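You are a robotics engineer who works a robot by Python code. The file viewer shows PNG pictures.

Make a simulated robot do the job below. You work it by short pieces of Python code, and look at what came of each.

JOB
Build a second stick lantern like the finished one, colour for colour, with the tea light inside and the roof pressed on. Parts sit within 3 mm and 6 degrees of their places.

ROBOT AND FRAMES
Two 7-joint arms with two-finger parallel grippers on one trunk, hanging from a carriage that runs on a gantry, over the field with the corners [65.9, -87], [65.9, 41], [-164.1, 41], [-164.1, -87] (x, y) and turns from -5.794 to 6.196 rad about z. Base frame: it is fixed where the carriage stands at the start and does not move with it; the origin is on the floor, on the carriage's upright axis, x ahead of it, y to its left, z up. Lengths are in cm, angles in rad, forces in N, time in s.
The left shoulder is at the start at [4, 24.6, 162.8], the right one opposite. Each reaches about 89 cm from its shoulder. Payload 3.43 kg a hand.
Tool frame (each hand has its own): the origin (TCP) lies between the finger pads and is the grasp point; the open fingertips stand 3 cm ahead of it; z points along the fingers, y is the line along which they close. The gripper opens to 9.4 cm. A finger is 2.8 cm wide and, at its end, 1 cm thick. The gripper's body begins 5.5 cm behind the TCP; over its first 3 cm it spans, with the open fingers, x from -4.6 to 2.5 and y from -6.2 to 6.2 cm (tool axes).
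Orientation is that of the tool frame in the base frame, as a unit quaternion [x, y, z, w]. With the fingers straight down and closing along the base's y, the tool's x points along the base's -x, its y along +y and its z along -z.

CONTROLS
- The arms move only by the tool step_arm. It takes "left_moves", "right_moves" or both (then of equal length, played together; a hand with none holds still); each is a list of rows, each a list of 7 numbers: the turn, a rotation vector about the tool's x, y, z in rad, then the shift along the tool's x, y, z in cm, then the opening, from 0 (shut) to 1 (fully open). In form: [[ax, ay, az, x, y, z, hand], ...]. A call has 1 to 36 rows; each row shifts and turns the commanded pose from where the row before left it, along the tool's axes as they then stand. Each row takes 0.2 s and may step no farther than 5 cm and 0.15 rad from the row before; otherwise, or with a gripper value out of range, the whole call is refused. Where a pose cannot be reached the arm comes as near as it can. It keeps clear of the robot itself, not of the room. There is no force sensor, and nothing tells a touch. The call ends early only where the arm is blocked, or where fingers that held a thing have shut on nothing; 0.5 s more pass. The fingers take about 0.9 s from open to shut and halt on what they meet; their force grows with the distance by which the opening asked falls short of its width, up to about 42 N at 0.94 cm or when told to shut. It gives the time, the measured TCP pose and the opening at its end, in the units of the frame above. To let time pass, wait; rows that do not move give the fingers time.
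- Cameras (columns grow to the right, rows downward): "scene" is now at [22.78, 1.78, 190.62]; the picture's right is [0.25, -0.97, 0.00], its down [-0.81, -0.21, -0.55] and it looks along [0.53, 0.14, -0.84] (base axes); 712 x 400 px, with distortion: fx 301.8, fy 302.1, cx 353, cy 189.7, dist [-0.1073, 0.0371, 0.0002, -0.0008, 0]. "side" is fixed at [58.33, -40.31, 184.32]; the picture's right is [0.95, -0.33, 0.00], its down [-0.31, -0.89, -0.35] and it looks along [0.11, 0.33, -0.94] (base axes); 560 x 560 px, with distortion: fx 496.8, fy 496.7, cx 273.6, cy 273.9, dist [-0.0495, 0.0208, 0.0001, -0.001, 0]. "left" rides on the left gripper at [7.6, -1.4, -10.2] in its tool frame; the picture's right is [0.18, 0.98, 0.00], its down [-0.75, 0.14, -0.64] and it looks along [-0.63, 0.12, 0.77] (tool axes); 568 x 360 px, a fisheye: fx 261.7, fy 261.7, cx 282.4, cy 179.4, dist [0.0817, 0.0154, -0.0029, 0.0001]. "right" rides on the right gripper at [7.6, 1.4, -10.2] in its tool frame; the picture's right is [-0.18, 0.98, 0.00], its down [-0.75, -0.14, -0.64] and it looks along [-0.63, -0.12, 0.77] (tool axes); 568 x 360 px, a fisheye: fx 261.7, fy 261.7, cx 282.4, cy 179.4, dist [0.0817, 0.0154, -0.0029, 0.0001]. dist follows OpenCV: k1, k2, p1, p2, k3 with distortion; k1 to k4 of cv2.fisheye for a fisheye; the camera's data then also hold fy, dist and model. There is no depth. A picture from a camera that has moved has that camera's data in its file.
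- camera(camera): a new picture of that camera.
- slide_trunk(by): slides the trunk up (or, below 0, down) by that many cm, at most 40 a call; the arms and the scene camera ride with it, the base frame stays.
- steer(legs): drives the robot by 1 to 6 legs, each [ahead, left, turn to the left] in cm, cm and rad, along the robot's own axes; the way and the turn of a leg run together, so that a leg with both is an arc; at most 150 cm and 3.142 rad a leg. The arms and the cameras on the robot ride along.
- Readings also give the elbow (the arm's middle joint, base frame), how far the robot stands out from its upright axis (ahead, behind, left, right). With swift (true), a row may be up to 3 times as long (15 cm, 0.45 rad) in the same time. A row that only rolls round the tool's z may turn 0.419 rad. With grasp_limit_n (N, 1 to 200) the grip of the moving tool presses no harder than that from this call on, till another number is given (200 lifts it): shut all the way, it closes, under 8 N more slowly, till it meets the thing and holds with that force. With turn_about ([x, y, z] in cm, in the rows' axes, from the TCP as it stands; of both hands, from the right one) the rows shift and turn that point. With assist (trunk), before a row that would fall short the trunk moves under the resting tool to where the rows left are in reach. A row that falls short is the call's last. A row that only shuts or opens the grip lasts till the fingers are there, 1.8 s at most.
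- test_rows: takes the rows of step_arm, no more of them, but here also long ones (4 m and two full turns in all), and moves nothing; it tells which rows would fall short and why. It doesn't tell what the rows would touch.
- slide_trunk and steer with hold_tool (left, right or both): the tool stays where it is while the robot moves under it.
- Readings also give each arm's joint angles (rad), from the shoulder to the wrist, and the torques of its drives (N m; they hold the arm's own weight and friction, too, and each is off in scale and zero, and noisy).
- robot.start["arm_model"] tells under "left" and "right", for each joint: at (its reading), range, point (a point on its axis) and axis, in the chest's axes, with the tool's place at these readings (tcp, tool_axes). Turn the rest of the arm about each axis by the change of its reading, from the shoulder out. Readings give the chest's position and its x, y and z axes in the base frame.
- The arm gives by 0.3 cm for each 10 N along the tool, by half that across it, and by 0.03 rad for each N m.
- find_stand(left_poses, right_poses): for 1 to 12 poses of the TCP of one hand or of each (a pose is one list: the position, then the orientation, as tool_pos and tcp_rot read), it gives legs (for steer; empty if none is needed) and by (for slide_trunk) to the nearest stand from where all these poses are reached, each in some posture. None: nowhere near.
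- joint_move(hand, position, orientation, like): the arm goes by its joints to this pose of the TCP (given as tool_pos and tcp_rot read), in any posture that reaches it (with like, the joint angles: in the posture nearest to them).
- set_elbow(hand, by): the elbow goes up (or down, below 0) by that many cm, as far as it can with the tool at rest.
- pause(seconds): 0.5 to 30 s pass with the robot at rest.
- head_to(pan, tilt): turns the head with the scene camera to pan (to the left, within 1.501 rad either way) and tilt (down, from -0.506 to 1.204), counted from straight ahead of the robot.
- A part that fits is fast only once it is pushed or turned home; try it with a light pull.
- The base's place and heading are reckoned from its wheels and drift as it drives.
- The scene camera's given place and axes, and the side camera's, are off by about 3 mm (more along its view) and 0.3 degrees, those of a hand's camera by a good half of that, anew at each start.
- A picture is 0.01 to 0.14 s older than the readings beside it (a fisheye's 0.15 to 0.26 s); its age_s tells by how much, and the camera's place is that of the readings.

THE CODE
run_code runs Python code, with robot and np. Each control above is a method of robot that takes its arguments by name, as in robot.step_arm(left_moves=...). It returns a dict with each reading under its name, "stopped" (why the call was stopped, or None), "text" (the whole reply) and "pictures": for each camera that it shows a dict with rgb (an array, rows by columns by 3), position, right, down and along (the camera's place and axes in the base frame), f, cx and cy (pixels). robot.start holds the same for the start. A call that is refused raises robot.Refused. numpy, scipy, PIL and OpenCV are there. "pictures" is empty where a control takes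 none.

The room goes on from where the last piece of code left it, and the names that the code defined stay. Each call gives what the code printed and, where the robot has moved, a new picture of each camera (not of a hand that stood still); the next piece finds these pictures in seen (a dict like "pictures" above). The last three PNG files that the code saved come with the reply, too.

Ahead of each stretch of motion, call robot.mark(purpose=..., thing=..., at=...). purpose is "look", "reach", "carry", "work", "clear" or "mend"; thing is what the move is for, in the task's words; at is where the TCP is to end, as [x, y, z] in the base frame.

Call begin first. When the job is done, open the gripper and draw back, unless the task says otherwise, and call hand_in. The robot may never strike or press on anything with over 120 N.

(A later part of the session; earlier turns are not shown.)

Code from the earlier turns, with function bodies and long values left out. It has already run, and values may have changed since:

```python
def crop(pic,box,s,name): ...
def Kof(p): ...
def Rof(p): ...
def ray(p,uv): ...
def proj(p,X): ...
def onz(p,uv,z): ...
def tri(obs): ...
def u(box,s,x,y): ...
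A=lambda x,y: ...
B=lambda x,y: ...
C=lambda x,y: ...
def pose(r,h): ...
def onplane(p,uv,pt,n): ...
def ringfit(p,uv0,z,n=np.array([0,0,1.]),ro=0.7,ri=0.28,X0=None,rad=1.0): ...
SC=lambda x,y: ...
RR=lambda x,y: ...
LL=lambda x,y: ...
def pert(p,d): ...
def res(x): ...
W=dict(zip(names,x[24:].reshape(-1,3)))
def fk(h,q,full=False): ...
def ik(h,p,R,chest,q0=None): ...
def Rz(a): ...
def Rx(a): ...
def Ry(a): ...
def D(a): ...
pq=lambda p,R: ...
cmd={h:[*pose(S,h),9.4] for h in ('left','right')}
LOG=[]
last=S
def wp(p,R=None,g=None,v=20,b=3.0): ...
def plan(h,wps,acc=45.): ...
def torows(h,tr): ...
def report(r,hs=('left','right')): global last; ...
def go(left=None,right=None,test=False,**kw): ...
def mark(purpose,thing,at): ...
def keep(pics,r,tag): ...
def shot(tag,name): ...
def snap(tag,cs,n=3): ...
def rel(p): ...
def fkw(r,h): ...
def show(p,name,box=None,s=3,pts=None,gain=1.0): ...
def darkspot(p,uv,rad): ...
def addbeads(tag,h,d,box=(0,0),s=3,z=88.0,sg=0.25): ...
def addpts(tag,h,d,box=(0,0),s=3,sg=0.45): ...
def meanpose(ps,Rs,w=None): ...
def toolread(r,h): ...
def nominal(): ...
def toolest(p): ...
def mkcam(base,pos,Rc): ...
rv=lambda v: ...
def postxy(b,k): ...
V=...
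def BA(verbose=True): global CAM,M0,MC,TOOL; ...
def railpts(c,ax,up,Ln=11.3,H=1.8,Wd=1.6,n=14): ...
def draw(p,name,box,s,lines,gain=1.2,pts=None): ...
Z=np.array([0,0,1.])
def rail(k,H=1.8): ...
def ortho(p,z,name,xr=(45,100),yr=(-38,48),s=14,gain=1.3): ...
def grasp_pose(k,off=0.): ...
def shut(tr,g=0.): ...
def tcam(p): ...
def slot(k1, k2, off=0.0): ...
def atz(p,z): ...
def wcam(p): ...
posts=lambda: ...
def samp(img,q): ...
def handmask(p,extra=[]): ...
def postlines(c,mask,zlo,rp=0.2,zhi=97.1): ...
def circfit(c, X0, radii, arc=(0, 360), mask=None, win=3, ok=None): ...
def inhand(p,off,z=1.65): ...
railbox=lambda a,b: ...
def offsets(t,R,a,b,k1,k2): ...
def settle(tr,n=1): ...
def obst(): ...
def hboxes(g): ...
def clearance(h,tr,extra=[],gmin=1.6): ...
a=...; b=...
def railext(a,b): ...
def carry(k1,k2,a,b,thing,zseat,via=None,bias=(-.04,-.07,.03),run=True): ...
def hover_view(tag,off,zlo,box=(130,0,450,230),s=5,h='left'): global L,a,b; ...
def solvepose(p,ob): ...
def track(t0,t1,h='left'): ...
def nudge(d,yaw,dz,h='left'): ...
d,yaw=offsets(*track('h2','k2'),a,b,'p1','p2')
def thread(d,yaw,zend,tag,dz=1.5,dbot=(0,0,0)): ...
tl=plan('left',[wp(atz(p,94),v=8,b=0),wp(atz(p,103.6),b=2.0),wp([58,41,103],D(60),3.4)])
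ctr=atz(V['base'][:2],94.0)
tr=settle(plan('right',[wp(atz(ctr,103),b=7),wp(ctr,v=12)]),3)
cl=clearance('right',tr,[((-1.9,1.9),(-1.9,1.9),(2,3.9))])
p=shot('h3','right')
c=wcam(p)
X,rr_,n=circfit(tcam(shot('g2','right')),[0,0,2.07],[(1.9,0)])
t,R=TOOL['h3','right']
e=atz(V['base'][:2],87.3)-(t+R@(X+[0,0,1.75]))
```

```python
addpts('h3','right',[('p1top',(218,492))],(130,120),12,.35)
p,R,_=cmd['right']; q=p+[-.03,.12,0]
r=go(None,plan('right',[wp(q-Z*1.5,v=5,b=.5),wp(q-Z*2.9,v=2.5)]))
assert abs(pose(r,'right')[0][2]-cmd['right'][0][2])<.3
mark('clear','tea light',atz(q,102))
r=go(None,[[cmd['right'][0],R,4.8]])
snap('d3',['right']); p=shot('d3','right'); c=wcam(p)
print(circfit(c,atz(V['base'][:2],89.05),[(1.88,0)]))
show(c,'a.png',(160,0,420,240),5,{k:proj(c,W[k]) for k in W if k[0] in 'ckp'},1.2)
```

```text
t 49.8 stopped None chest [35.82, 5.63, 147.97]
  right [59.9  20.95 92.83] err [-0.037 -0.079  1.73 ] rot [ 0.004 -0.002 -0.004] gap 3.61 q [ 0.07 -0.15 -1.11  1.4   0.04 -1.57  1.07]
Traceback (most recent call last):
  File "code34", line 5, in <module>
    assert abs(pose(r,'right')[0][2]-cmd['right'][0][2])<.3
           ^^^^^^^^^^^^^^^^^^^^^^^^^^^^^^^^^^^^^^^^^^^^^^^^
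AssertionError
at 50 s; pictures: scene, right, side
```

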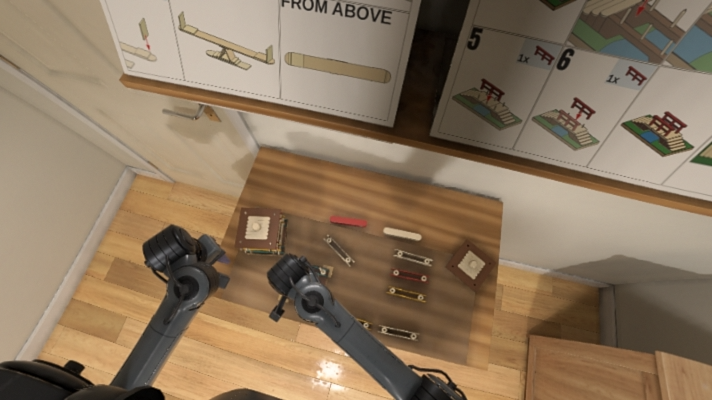

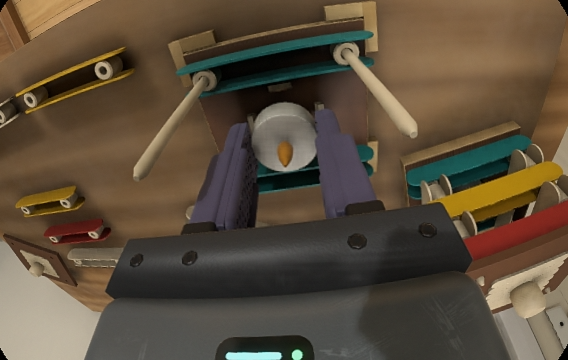

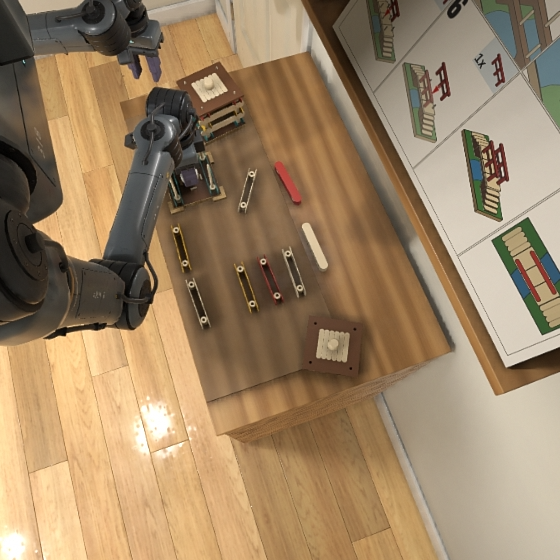

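```python
print(r['text'])
tgt=cmd['right'][0].copy(); old=LOG[-2][1]['right']; cmd['right']=list(old)
tr_=plan('right',[wp(q-Z*1.5,v=5,b=.5),wp(q-Z*2.9,v=2.5)]); print(np.array([t[0] for t in tr_]))
for rr_,cc in LOG:
    tx=rr_['text']; print(rr_['time'],repr(tx[:tx.find('time:')]),repr(tx[tx.find('head pan'):][28:]))
```

```text
time: 49.8
left_tool_pos: [57.99, 41.07, 102.93]
left_tcp_rot: [-0.501, 0.866, 0.0, 0.002]
left_finger_gap: 3.24
left_joint angles: [-0.56, 0.333, -0.03, 2.288, 1.138, -1.862, 0.14]
left_joint torques: [0.73, 3.95, 1.87, 6.37, -0.1, -0.16, 0.04]
left_elbow: [25.54, 41.35, 119.51]
right_tool_pos: [59.9, 20.95, 92.83]
right_tcp_rot: [0.002, 1.0, 0.002, 0.001]
right_finger_gap: 3.61
right_joint angles: [0.073, -0.147, -1.11, 1.403, 0.042, -1.566, 1.073]
right_joint torques: [5.63, -11.4, 0.33, 9.78, -0.02, 0.08, 0.02]
right_elbow: [43.68, -11.01, 115.06]
right hand out of reach, approached as far as the arm can: row 2 (row 2: the arm would meet the robot's body; short by 0.4 cm and 0.0 rad)
right joints allow a turn about the tool's z of: [0.0, -0.524]
trunk travel left (down, up): [-63.3, 14.8]
robot x, y, heading: [35.68, 5.66, -0.003]
stands out: [29.2, 17.3, 42.4, 31.1]
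chest position: [35.82, 5.63, 147.97]
chest axes: [[1.0, -0.004, 0.0], [0.004, 1.0, 0.0], [0.0, 0.0, 1.0]]
head pan, tilt: [0.257, 1.201]
[[59.953 20.965 93.302]
 [59.939 21.021 92.464]
 [59.937 21.029 91.992]
 [59.937 21.029 91.519]
 [59.937 21.029 91.1  ]]
5.4 '' '3]'
18.1 '' '1]'
20.6 '' '1]'
22.6 '' '1]'
24.7 '' '1]'
28.3 '' '1]'
34.2 '' '1]'
37.3 '' '1]'
38.2 '' '1]'
39.3 '' '1]'
41.2 '' '1]'
42.0 '' '1]'
44.9 '' '1]'
49.1 '' '1]'
49.8 '' '1]'
at 50 s; pictures: none, as the robot has not moved
```

```python
cmd['right'][0]=np.array([59.94,21.0,92.86])
t=robot.test_rows(right_moves=torows('right',plan('right',[wp(tgt,v=2.5)]))); print(t['text'])
def go(left=None,right=None,test=False,**kw):
    trs={h:t for h,t in (('left',left),('right',right)) if t}
    N=max(len(t) for t in trs.values())
    trs={h:t+[t[-1]]*(N-len(t)) for h,t in trs.items()}
    args={h+'_moves':torows(h,t) for h,t in trs.items()}
    tx=robot.test_rows(**args)['text']
    if test: print(N,tx); return
    assert 'every row is in reach' in tx, tx
    r=robot.step_arm(**args,**kw)
    for h,t in trs.items(): cmd[h]=list(t[-1])
    report(r,list(trs)); LOG.append((r,{h:list(c) for h,c in cmd.items()}))
    assert 'out of reach' not in r['text'] and not r['stopped'], r['text']
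    return r
```

```text
right hand would fall short: row 1, 2, 3 (row 1: the arm would meet the robot's body; short by 0.4 cm and 0.0 rad; another posture of the arm reaches the last pose; with assist the robot looks for a place from which the rows are in reach)
at 50 s; pictures: scene, side
```

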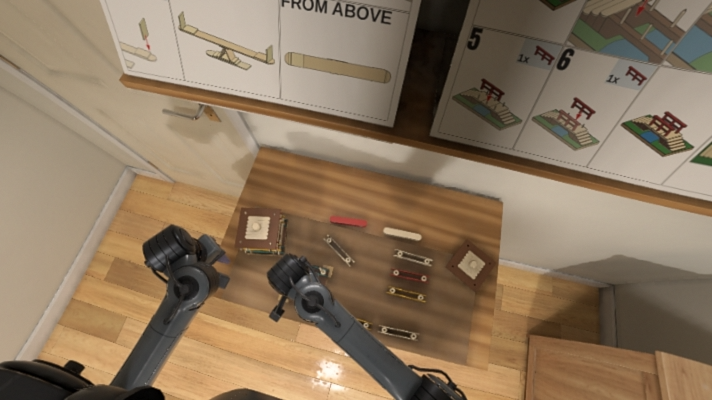

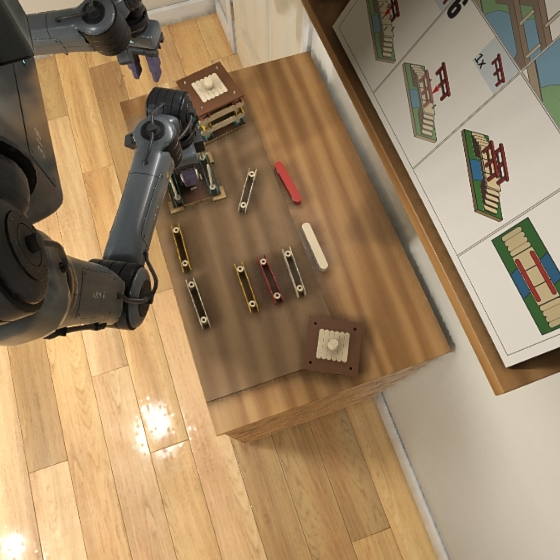

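```python
mark('carry','tea light',tgt)
r=robot.set_elbow(hand='right',by=1.5); print(r['text']); report(r,['right'])
t=robot.test_rows(right_moves=torows('right',plan('right',[wp(tgt,v=2.5)]))); print(t['text'])
snap('k3',['right']); print(toolest(shot('k3','right'))[0]); print(track('h3','k3','right')[0])
```

```text
time: 50.4
left_tool_pos: [57.99, 41.07, 102.93]
left_tcp_rot: [-0.501, 0.866, 0.0, 0.002]
left_finger_gap: 3.24
left_joint angles: [-0.56, 0.333, -0.03, 2.288, 1.138, -1.862, 0.14]
left_joint torques: [0.6, 3.34, 1.75, 6.46, -0.1, -0.08, 0.02]
left_elbow: [25.54, 41.35, 119.51]
right_tool_pos: [59.89, 20.93, 92.84]
right_tcp_rot: [0.002, 1.0, 0.002, 0.001]
right_finger_gap: 3.61
right_joint angles: [0.073, -0.147, -1.11, 1.403, 0.042, -1.566, 1.073]
right_joint torques: [5.43, -11.63, -0.02, 9.33, -0.06, 0.04, 0.05]
right_elbow: [43.68, -11.01, 115.06]
trunk travel left (down, up): [-63.3, 14.8]
robot x, y, heading: [35.68, 5.66, -0.003]
stands out: [29.2, 17.3, 42.4, 31.1]
chest position: [35.82, 5.63, 147.97]
chest axes: [[1.0, -0.004, 0.0], [0.004, 1.0, 0.0], [0.0, 0.0, 1.0]]
head pan, tilt: [0.257, 1.201]
t 50.4 stopped None chest [35.82, 5.63, 147.97]
  right [59.89 20.93 92.84] err [-0.05 -0.07 -0.02] rot [ 0.004 -0.002 -0.004] gap 3.61 q [ 0.07 -0.15 -1.11  1.4   0.04 -1.57  1.07]
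right hand would fall short: row 1, 2, 3 (row 1: the arm would meet the robot's body; short by 0.4 cm and 0.0 rad; another posture of the arm reaches the last pose; with assist the robot looks for a place from which the rows are in reach)
[59.908 20.889 92.871]
pose corr [-0.002 -0.002  0.001  0.011 -0.057 -0.026] res [ 0.2  0.2 -0.3  0.1 -0.2  0.2 -0.3  0.3  0.1  0.4  0.  -0.6]
[59.919 20.832 92.845]
at 50 s; pictures: scene, side
```

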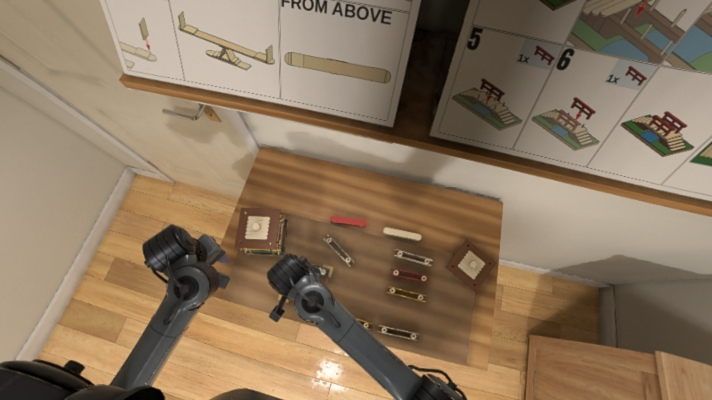

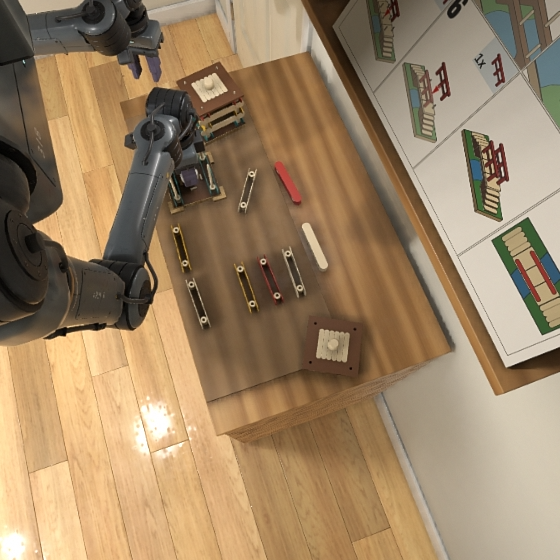

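```python
z0=last['chest position'][2]
r=robot.slide_trunk(by=-1.72); dz=r['chest position'][2]-z0
for h in cmd: cmd[h][0]=cmd[h][0]+Z*dz
report(r); print(r['right_joint torques'])
snap('d3',['right']); p=shot('d3','right'); c=wcam(p)
print(circfit(tcam(p),[0,0,2.07],[(1.9,0)],arc=(130,235)))
show(c,'a.png',(100,0,460,240),4,{k:proj(c,W[k]) for k in W if k[0] in 'ckp'},1.2)
```

```text
t 51.3 stopped None chest [35.81, 5.55, 146.28]
  left [ 58.12  41.15 101.11] err [ 0.12  0.15 -0.2 ] rot [ 0.003 -0.001  0.   ] gap 3.24 q [-0.56  0.33 -0.03  2.29  1.14 -1.86  0.14]
  right [59.84 20.93 91.2 ] err [-0.1  -0.07  0.03] rot [ 0.002 -0.002 -0.004] gap 3.61 q [ 0.07 -0.15 -1.12  1.4   0.08 -1.57  1.05]
[5.66, -12.25, 0.53, 9.04, -0.12, 0.08, 0.02]
(array([-0.027, -0.001,  2.07 ]), array([1.898]), 14)
at 51 s; pictures: scene, right, left, side, a.png
```

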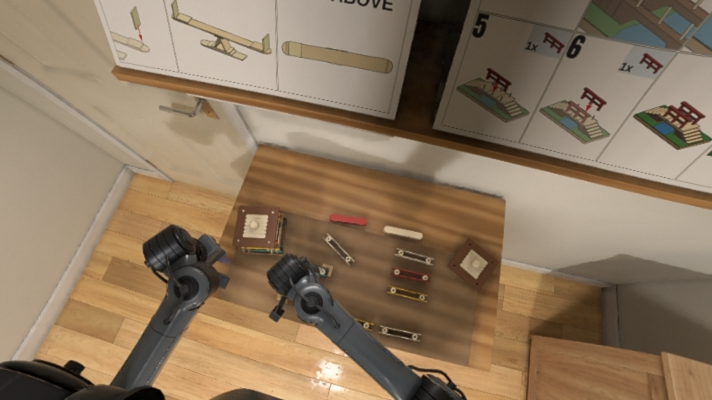

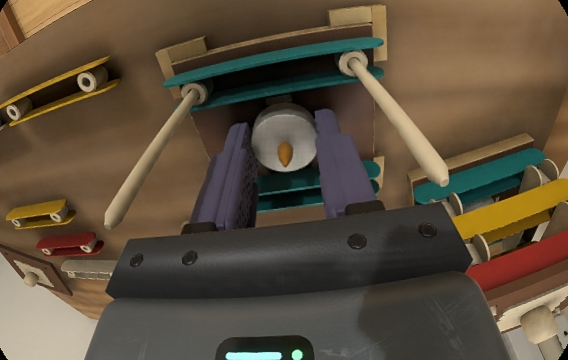

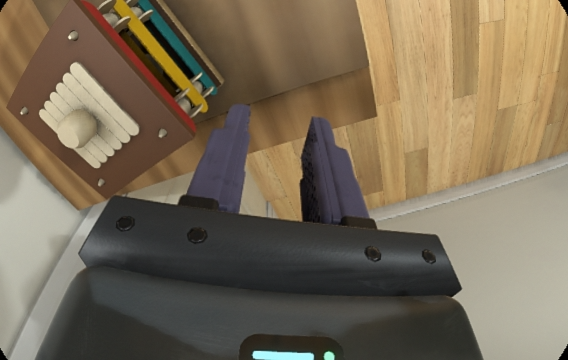

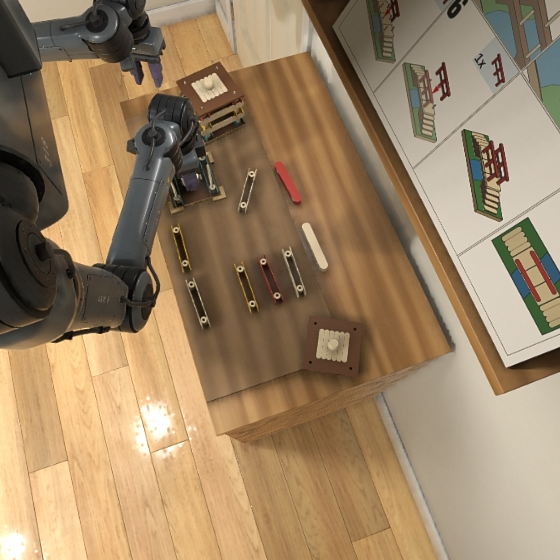

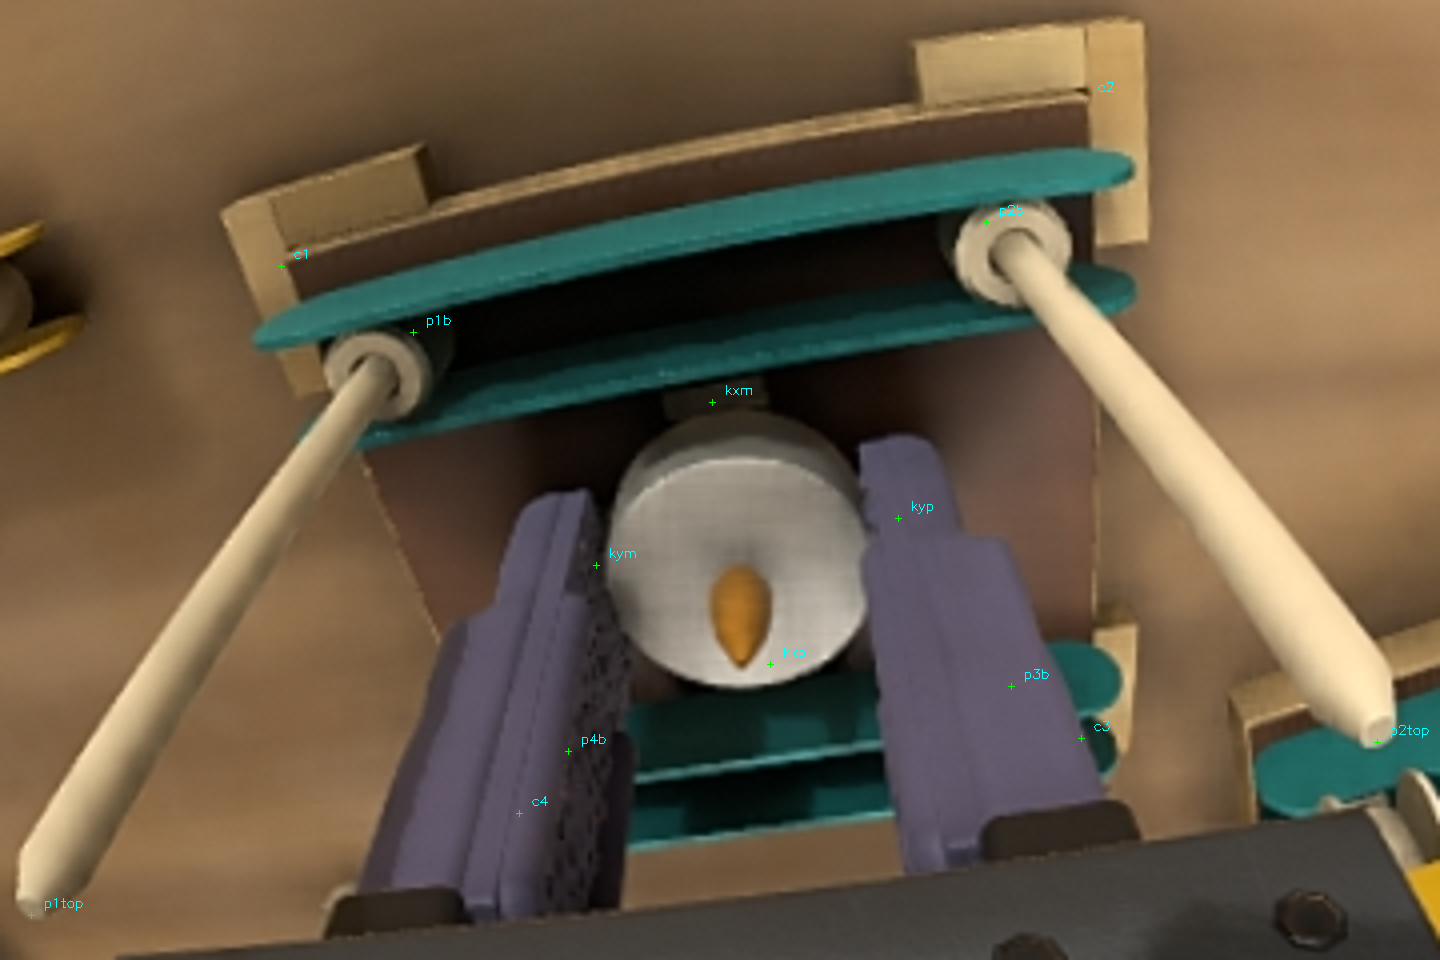

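```python
p,R,_=cmd['right']; mark('clear','tea light',atz(p,102))
r=go(None,[[p,R,4.8]])
snap('d4',['right']); s_=shot('d4','right'); c=wcam(s_)
print(circfit(c,atz(V['base'][:2],89.05),[(1.88,0)]))
show(c,'a.png',(100,0,460,240),4,{k:proj(c,W[k]) for k in W if k[0] in 'ckp'},1.2)
hv=np.array([80.9,-6.3,92.5]); mark('reach','plain stick rail lying on its side',atz(hv,88.4))
tr=settle(plan('right',[wp(atz(p,103),b=4),wp([65,10,102.5],D(25),4.0,b=5),wp(atz(hv,98),D(91.5),2.8,b=5),wp(hv,v=12)]),2)
cl=clearance('right',tr); assert cl.min()>.7
go(None,tr); snap('h4',['right']); c=wcam(shot('h4','right'))
ortho(c,86.8,'b.png',(72,86),(-14,8),60)
```

```text
t 51.8 stopped None chest [35.8, 5.55, 146.29]
  right [59.86 20.93 91.11] err [-0.08 -0.07 -0.06] rot [ 0.004 -0.002 -0.004] gap 4.85 q [ 0.07 -0.15 -1.12  1.4   0.07 -1.56  1.05]
(array([59.884, 20.902, 89.05 ]), array([1.882]), 43)
right clearance [ 1.3  1.3  2.3  1.9  1.8  1.7  1.6  2.9  5.4  7.8 10.1 12.5 15.  17.2 19.5 21.6 23.1 23.6 23.7 23.7 23.7]
Traceback (most recent call last):
  File "code39", line 10, in <module>
    go(None,tr); snap('h4',['right']); c=wcam(shot('h4','right'))
    ~~^^^^^^^^^
  File "code36", line 11, in go
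    assert 'every row is in reach' in tx, tx
           ^^^^^^^^^^^^^^^^^^^^^^^^^^^^^
AssertionError: right hand would fall short: row 3, 9, 10, 11, 12, 13, 14, 15, 16 (row 3: the arm would meet the robot's body; short by 0.8 cm and 0.0 rad; another posture of the arm reaches the last pose; with assist the robot looks for a place from which the rows are in reach)
at 52 s; pictures: scene, right, side, a.png
```

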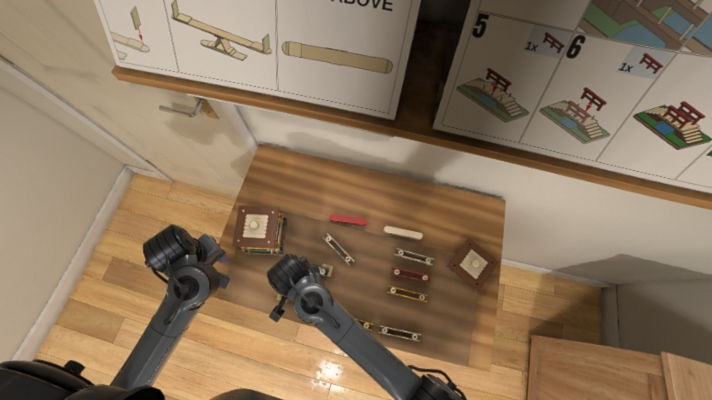

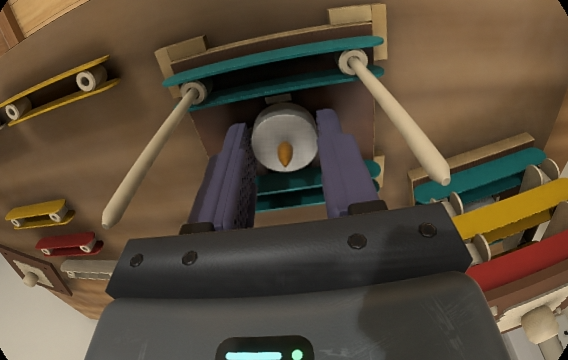

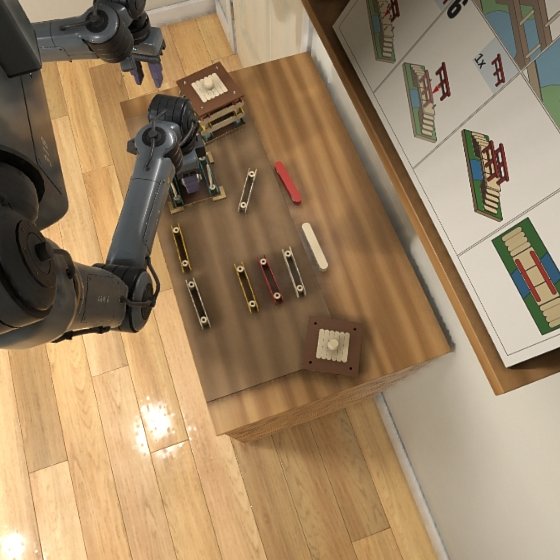

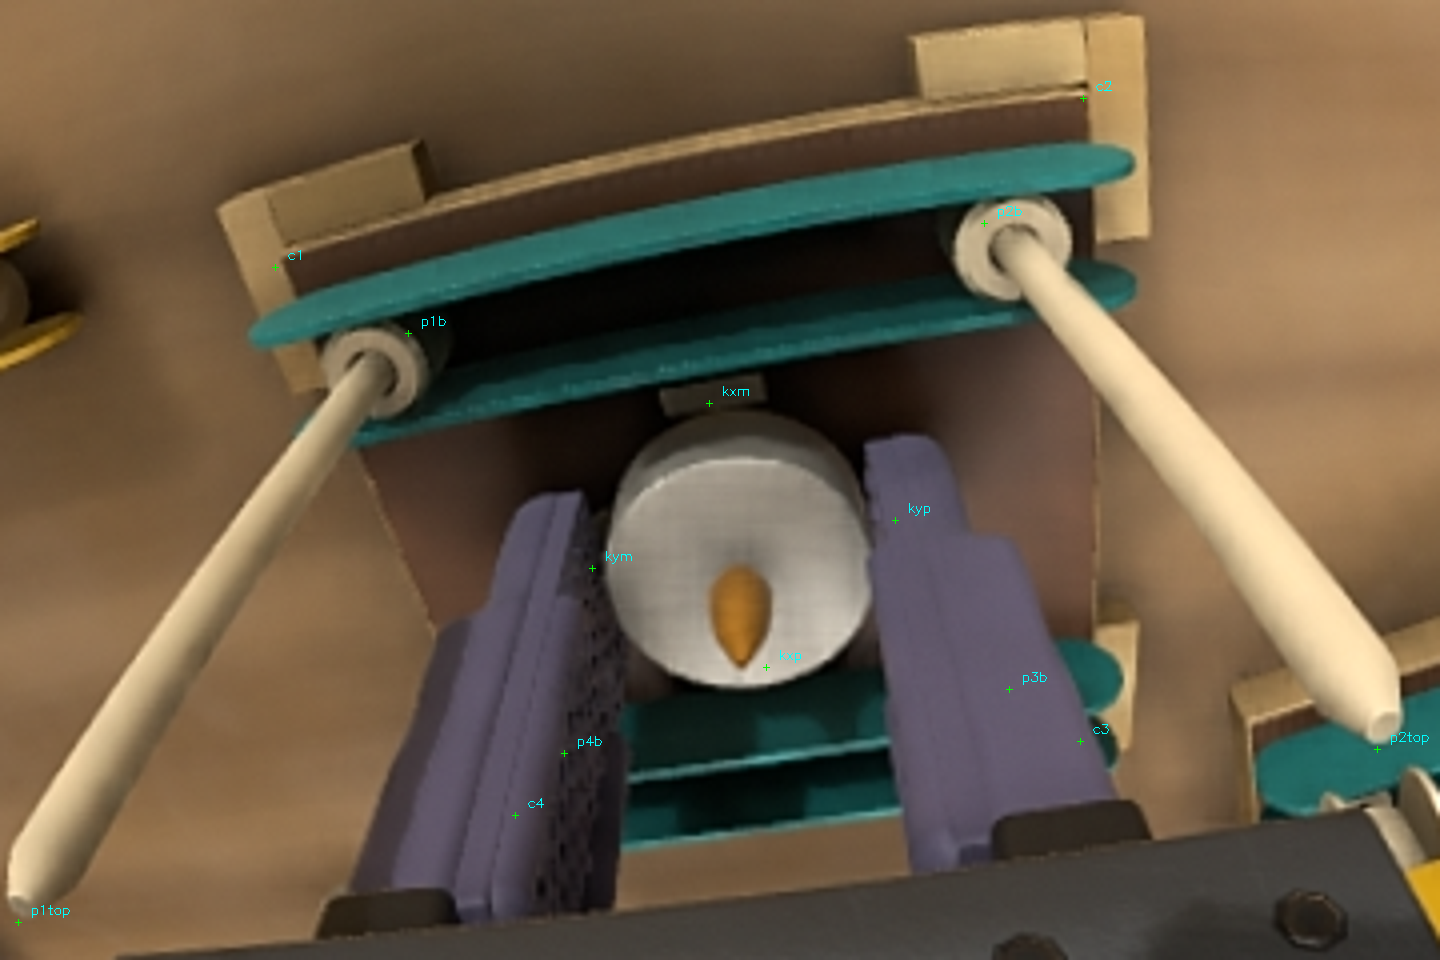

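```python
def tst(h,tr):
    t=robot.test_rows(**{h+'_moves':torows(h,tr)})['text']; print(len(tr),t[:230]); return 'every row' in t
cands={}
for nm,w in dict(
 a=[wp(p+[0,-.25,1.5],v=8,b=.5),wp(p+[0,-1.2,4.5],b=1),wp([60,8,100],b=5),wp([66,-5,101],D(25),4.0,b=6),wp(atz(hv,98),D(91.5),2.8,b=5),wp(hv,v=12)],
 b=[wp(p+[0,-.25,1.5],v=8,b=.5),wp(p+[0,-1.2,4.5],b=1),wp([60,10,100],b=4),wp(atz(hv,98),D(91.5),2.8,b=5),wp(hv,v=12)],
 c=[wp(p+[0,-.25,1.5],v=8,b=.5),wp(p+[0,-1.2,4.5],b=1),wp([60,8,100],b=5),wp([66,-5,101],D(0),4.0,b=6),wp(atz(hv,98),D(0),2.8,b=5),wp(hv,v=12)],
 d=[wp(p+[0,-.25,1.5],v=8,b=.5),wp(p+[0,-1.2,4.5],b=1),wp([60,10,100],b=4),wp(atz(hv,98),D(-88.5),2.8,b=5),wp(hv,v=12)],
 e=[wp(p+[.2,-.25,1.5],v=8,b=.5),wp(p+[.6,-1.2,4.5],b=1),wp([61,14,102],b=4),wp([76,6,101],D(45),4.0,b=6),wp(atz(hv,98),D(91.5),2.8,b=5),wp(hv,v=12)],
 ).items():
    cands[nm]=plan('right',w); print(nm,end=' '); tst('right',cands[nm])
```

```text
a 21 right hand would fall short: row 9, 10, 11, 12, 13, 14, 15, 16, 17, 18 (row 9: the arm would meet the robot's body; short by 1.4 cm and 0.052 rad; another posture of the arm reaches the last pose; with assist the robot looks for a
b 20 right hand would fall short: row 10, 11, 12, 13, 14, 15, 16, 17 (row 10: the arm would meet the robot's body; short by 1.7 cm and 0.105 rad; another posture of the arm reaches the last pose; with assist the robot looks for a place
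c 16 every row is in reach
d 20 every row is in reach
e 20 right hand would fall short: row 10, 11, 12, 13, 14, 15, 16, 17 (row 10: the arm would meet the robot's body; short by 2.8 cm and 0.14 rad; another posture of the arm reaches the last pose; with assist the robot looks for a place
at 52 s; pictures: scene, side
```

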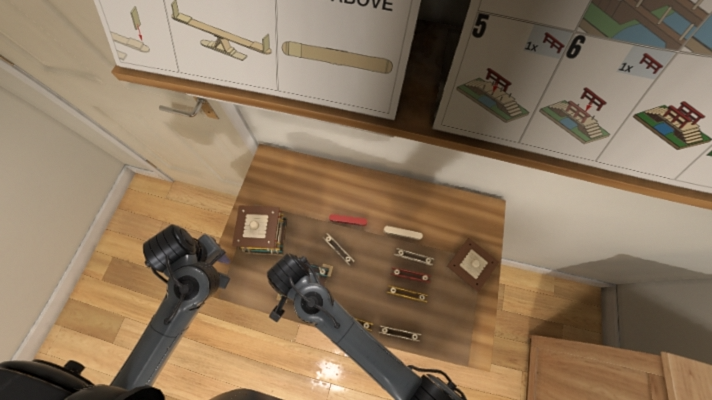

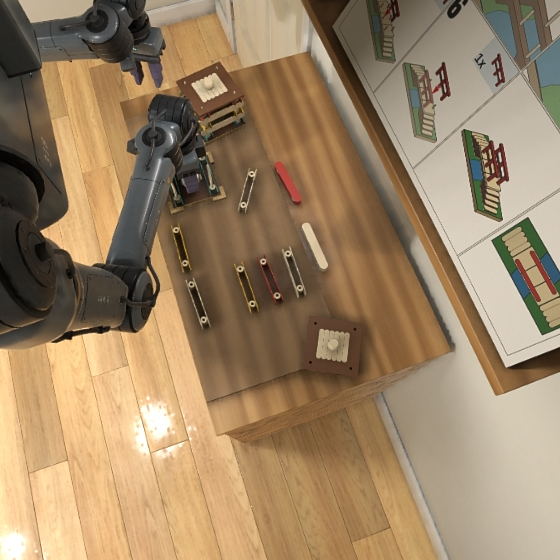

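```python
tr=settle(plan('right',[wp(p+[0,-.2,1.5],v=8,b=.5),wp(p+[0,-1.0,4.5],b=1),wp([60,10,100],b=4),wp(atz(hv,98),D(-88.5),2.8,b=5),wp(hv,v=12)]),3)
print(np.array([t[0] for t in tr[:6]]))
cl=clearance('right',tr); assert cl.min()>.7
go(None,tr); snap('h4',['right']); c=wcam(shot('h4','right'))
ortho(c,86.8,'b.png',(72,86),(-14,8),60)
```

```text
[[59.94  20.884 92.041]
 [59.94  20.492 93.825]
 [59.948 18.588 96.282]
 [59.97  15.06  97.809]
 [60.291 11.515 99.213]
 [61.487  9.196 99.703]]
right clearance [ 1.3  1.3  2.   2.4  2.1  2.1  3.7  5.2  6.6  8.6 11.  11.3 12.3 13.9 15.3 16.5 17.9 19.1 19.  18.8 18.8 18.8 18.8]
t 56.5 stopped None chest [35.8, 5.55, 146.32]
  right [81.08 -6.25 92.63] err [0.18 0.05 0.13] rot [0.001 0.004 0.002] gap 2.81 q [ 0.13 -0.04 -0.4   1.48  0.49 -1.62  1.45]
at 57 s; pictures: scene, right, side, b.png
```

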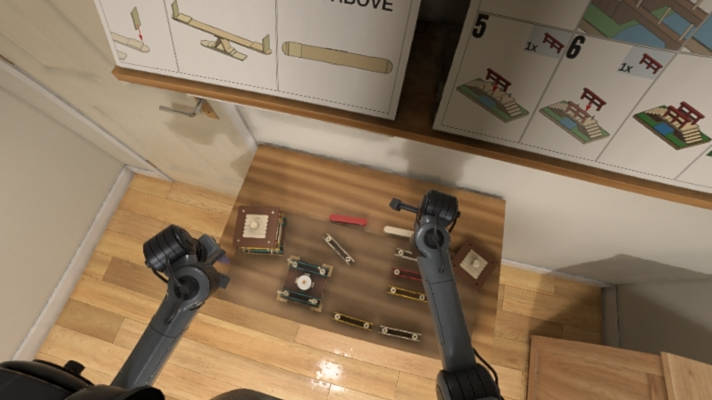

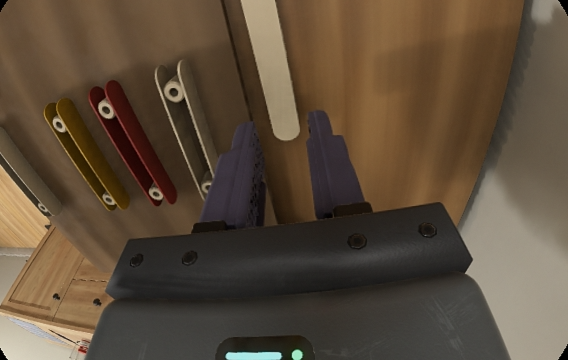

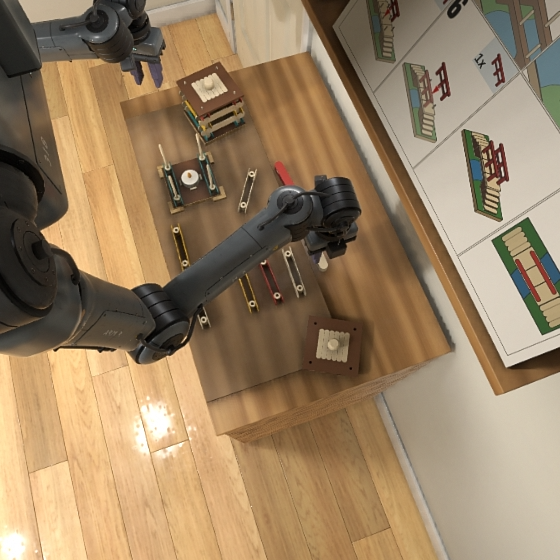

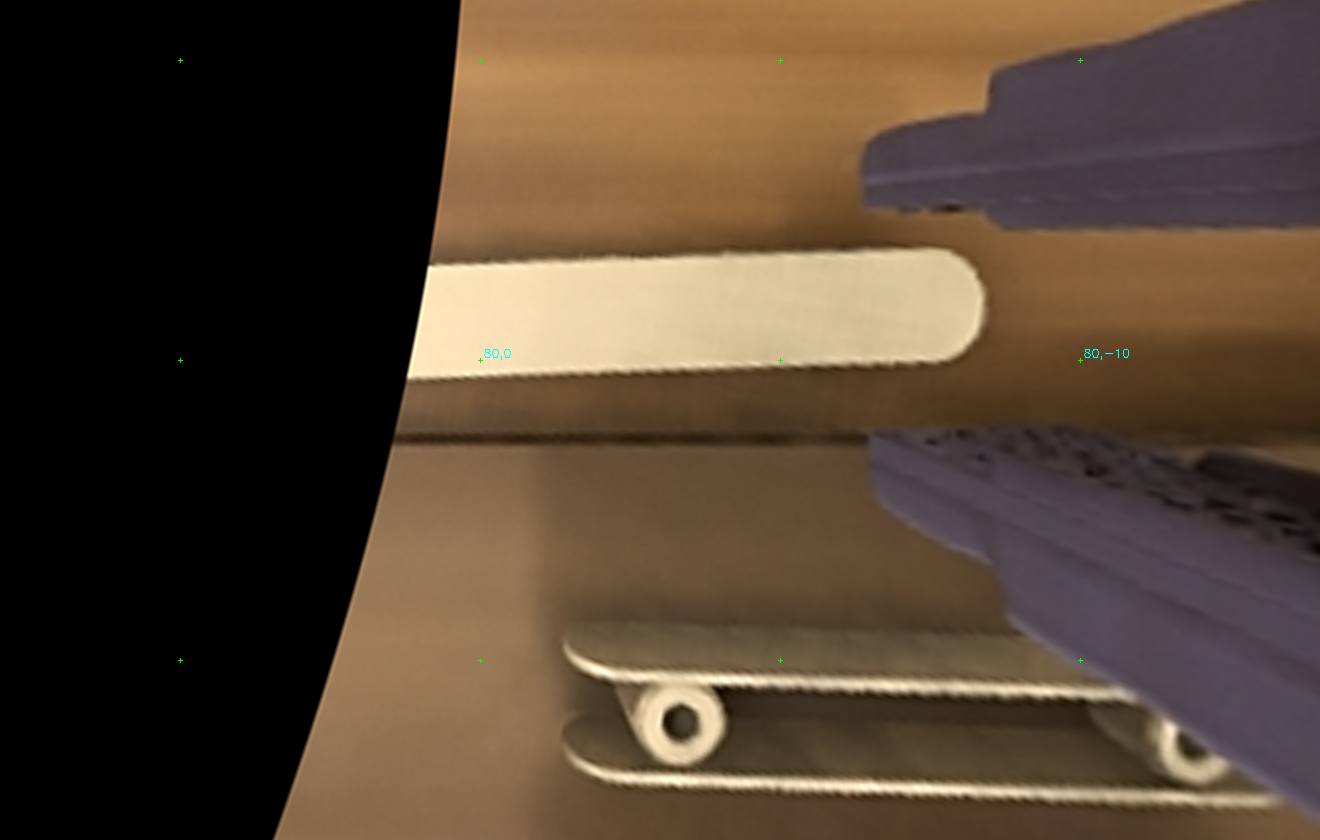

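```python
print(toolest(shot('h4','right'))[0])
g=np.array([80.92,-6.45,88.5]); mark('reach','plain stick rail lying on its side',g)
r=go(None,plan('right',[wp(g+Z*2.0,D(-88.1),2.45,v=4,b=.5),wp(g,v=3)]))
assert abs(pose(r,'right')[0][2]-g[2])<.3
r=go(None,[[g,cmd['right'][1],0]],grasp_limit_n=15)
snap('g4',['right']); c=tcam(shot('g4','right'))
draw(c,'a.png',(180,0,400,220),5,railpts(np.array([3.7,0,2.55]),np.array([1.,0,0]),np.array([0,1.,0]),Ln=11.4,H=1.85,Wd=1.7))
```

```text
[81.015 -6.386 92.605]
t 58.2 stopped None chest [35.8, 5.55, 146.32]
  right [80.77 -6.55 88.51] err [-0.15 -0.1   0.01] rot [0.001 0.007 0.001] gap 2.54 q [ 0.12 -0.08 -0.34  1.35  0.46 -1.5   1.42]
t 59.5 stopped None chest [35.8, 5.55, 146.32]
  right [80.77 -6.56 88.51] err [-0.15 -0.11  0.01] rot [0.001 0.007 0.001] gap 1.78 q [ 0.12 -0.08 -0.34  1.35  0.46 -1.49  1.42]
at 60 s; pictures: scene, right, side, a.png
```

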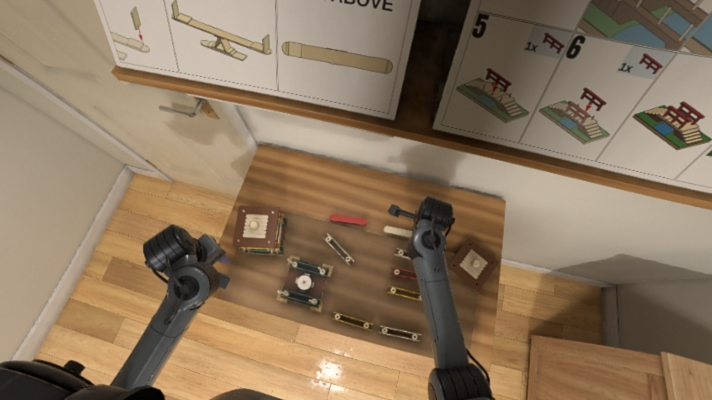

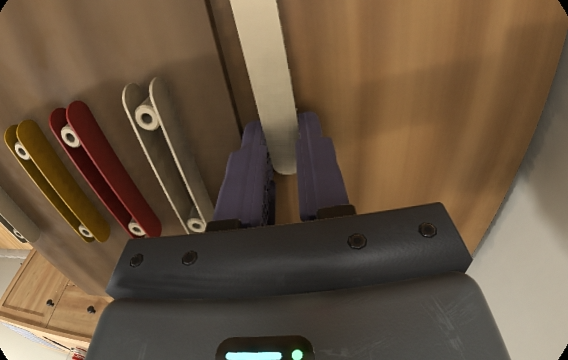

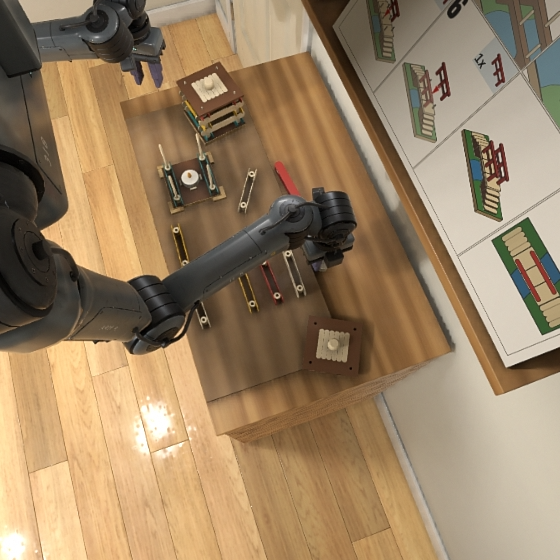

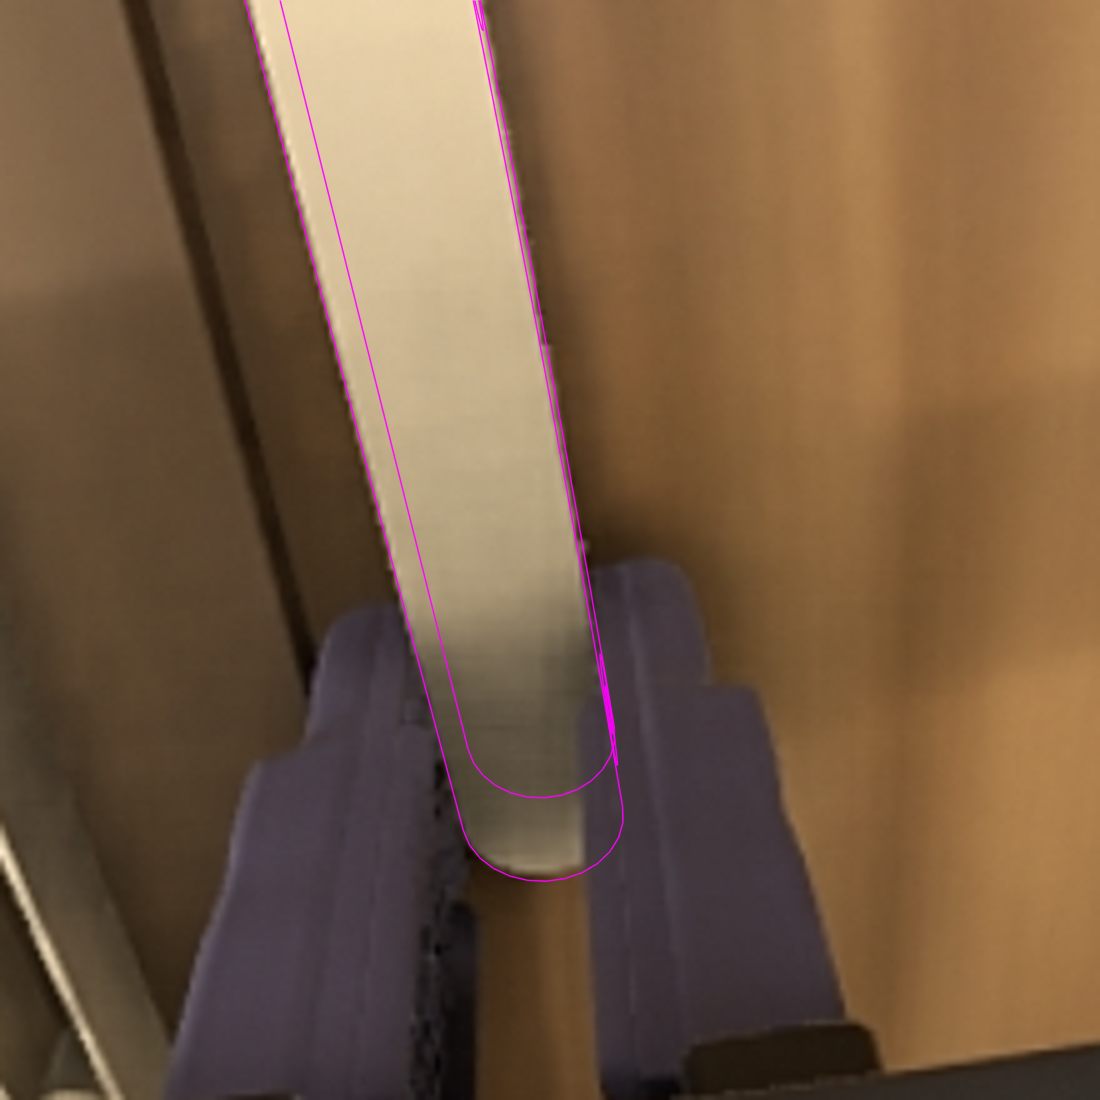

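```python
Ch=np.array([73,1.5,98.]); RG=Ry(-90)@D(-90); cin=np.array([3.77,0,2.55]); pg=Ch-RG@cin
p=cmd['right'][0]
tr=settle(plan('right',[wp(p+Z*4,v=12,b=2),wp([77,-4.5,98],Ry(-40)@D(-89),b=4),wp(pg,RG)]),2)
tst('right',tr); clearance('right',tr)
pl_=cmd['left'][0]; hl=Ch+[0,0,5.6]
tl=settle(plan('left',[wp([58,33,104],D(66),b=4),wp([64,14,104],D(82),b=6),wp(hl,D(90),3.4)]),3)
clearance('left',tl); print(len(tl),len(tr))
tl=[cmd['left']]*5+tl
go(tl,tr,test=True)
q=np.array(last['right_joint angles']); ch=np.array(last['chest position'])
for t in tr[::2]:
    q,e,mg=ik('right',t[0],t[1],ch,q); pts=fk('right',q,True)[2]; print(np.round(q,2),np.round(np.array(pts[3:6])+ch).tolist())
```

```text
17 every row is in reach
right clearance [18.6 18.6 18.  16.8 15.5 14.4 13.2 12.2 11.3 10.6 10.   9.7  9.4  9.1  9.   9.   9. ]
left clearance [ 2.3  2.4  3.2  4.1  3.6  3.   3.1  3.   3.2  3.6  5.8  8.9 12.  14.3 15.2 15.4 15.4]
17 17
22 every row is in reach
[ 0.12 -0.07 -0.35  1.38  0.47 -1.52  1.43] [[47.0, -16.0, 113.0], [73.0, -6.0, 109.0], [81.0, -6.0, 108.0]]
[ 0.08 -0.01 -0.43  1.55  0.51 -1.57  1.46] [[45.0, -17.0, 113.0], [71.0, -6.0, 111.0], [79.0, -6.0, 112.0]]
[-0.05  0.1  -0.57  1.77  0.61 -1.34  1.51] [[41.0, -21.0, 112.0], [65.0, -5.0, 112.0], [73.0, -6.0, 113.0]]
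[-0.15  0.19 -0.71  1.88  0.76 -1.04  1.51] [[37.0, -23.0, 113.0], [58.0, -4.0, 112.0], [66.0, -5.0, 112.0]]
[-0.24  0.24 -0.81  1.9   0.83 -0.66  1.56] [[34.0, -25.0, 113.0], [53.0, -4.0, 110.0], [61.0, -4.0, 110.0]]
[-0.29  0.27 -0.9   1.81  0.9  -0.25  1.65] [[32.0, -26.0, 114.0], [48.0, -4.0, 107.0], [56.0, -3.0, 105.0]]
[-0.31  0.24 -0.95  1.64  0.98  0.14  1.75] [[31.0, -25.0, 114.0], [45.0, -2.0, 102.0], [53.0, -3.0, 100.0]]
[-0.31  0.2  -0.96  1.53  1.03  0.32  1.82] [[31.0, -23.0, 114.0], [44.0, -2.0, 100.0], [51.0, -2.0, 98.0]]
[-0.31  0.2  -0.96  1.53  1.03  0.32  1.82] [[31.0, -23.0, 114.0], [44.0, -2.0, 100.0], [51.0, -2.0, 98.0]]
at 60 s; pictures: scene, side
```

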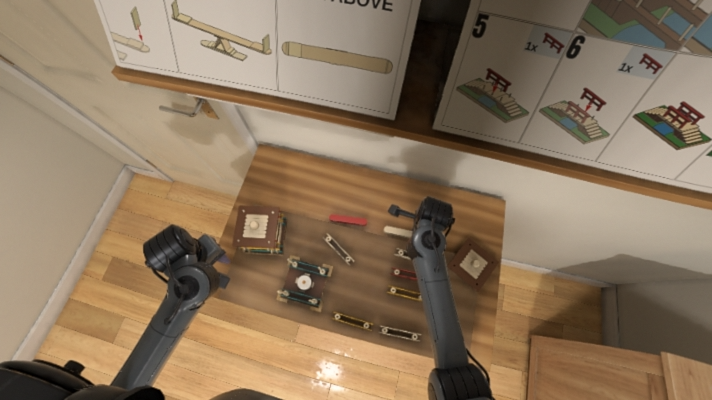

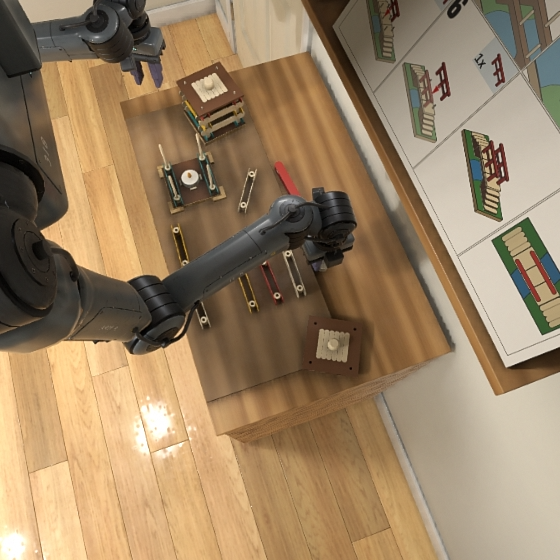

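```python
mark('carry','plain stick rail, turned upright for the other hand',pg)
r=go(tl,tr); snap('h5',['left','right'])
tg,Rg=toolest(shot('h5','right')); Cw=tg+Rg@cin; print(Cw,Rg)
ls=railpts(Cw,Rg[:,0],Rg[:,1],Ln=11.4,H=1.85,Wd=1.7)
draw(wcam(shot('h5','left')),'a.png',(180,0,420,220),5,ls)
draw(wcam(shot('h5','right')),'b.png',(180,0,400,220),5,ls)
```

```text
t 64.0 stopped None chest [35.8, 5.55, 146.29]
  left [ 73.1    1.7  103.47] err [ 0.1   0.2  -0.13] rot [-0.004  0.001  0.   ] gap 3.24 q [ 0.26 -0.01 -0.93  1.72  0.59 -1.94  1.93]
  right [70.46 -2.46 97.96] err [ 0.01 -0.19 -0.04] rot [0.    0.004 0.004] gap 1.78 q [-0.27  0.23 -1.03  1.52  1.09  0.28  1.86]
[72.963  1.28  97.923] [[-0.004  0.003  1.   ]
 [ 1.    -0.     0.004]
 [ 0.     1.    -0.003]]
at 64 s; pictures: scene, right, left, side, a.png, b.png
```

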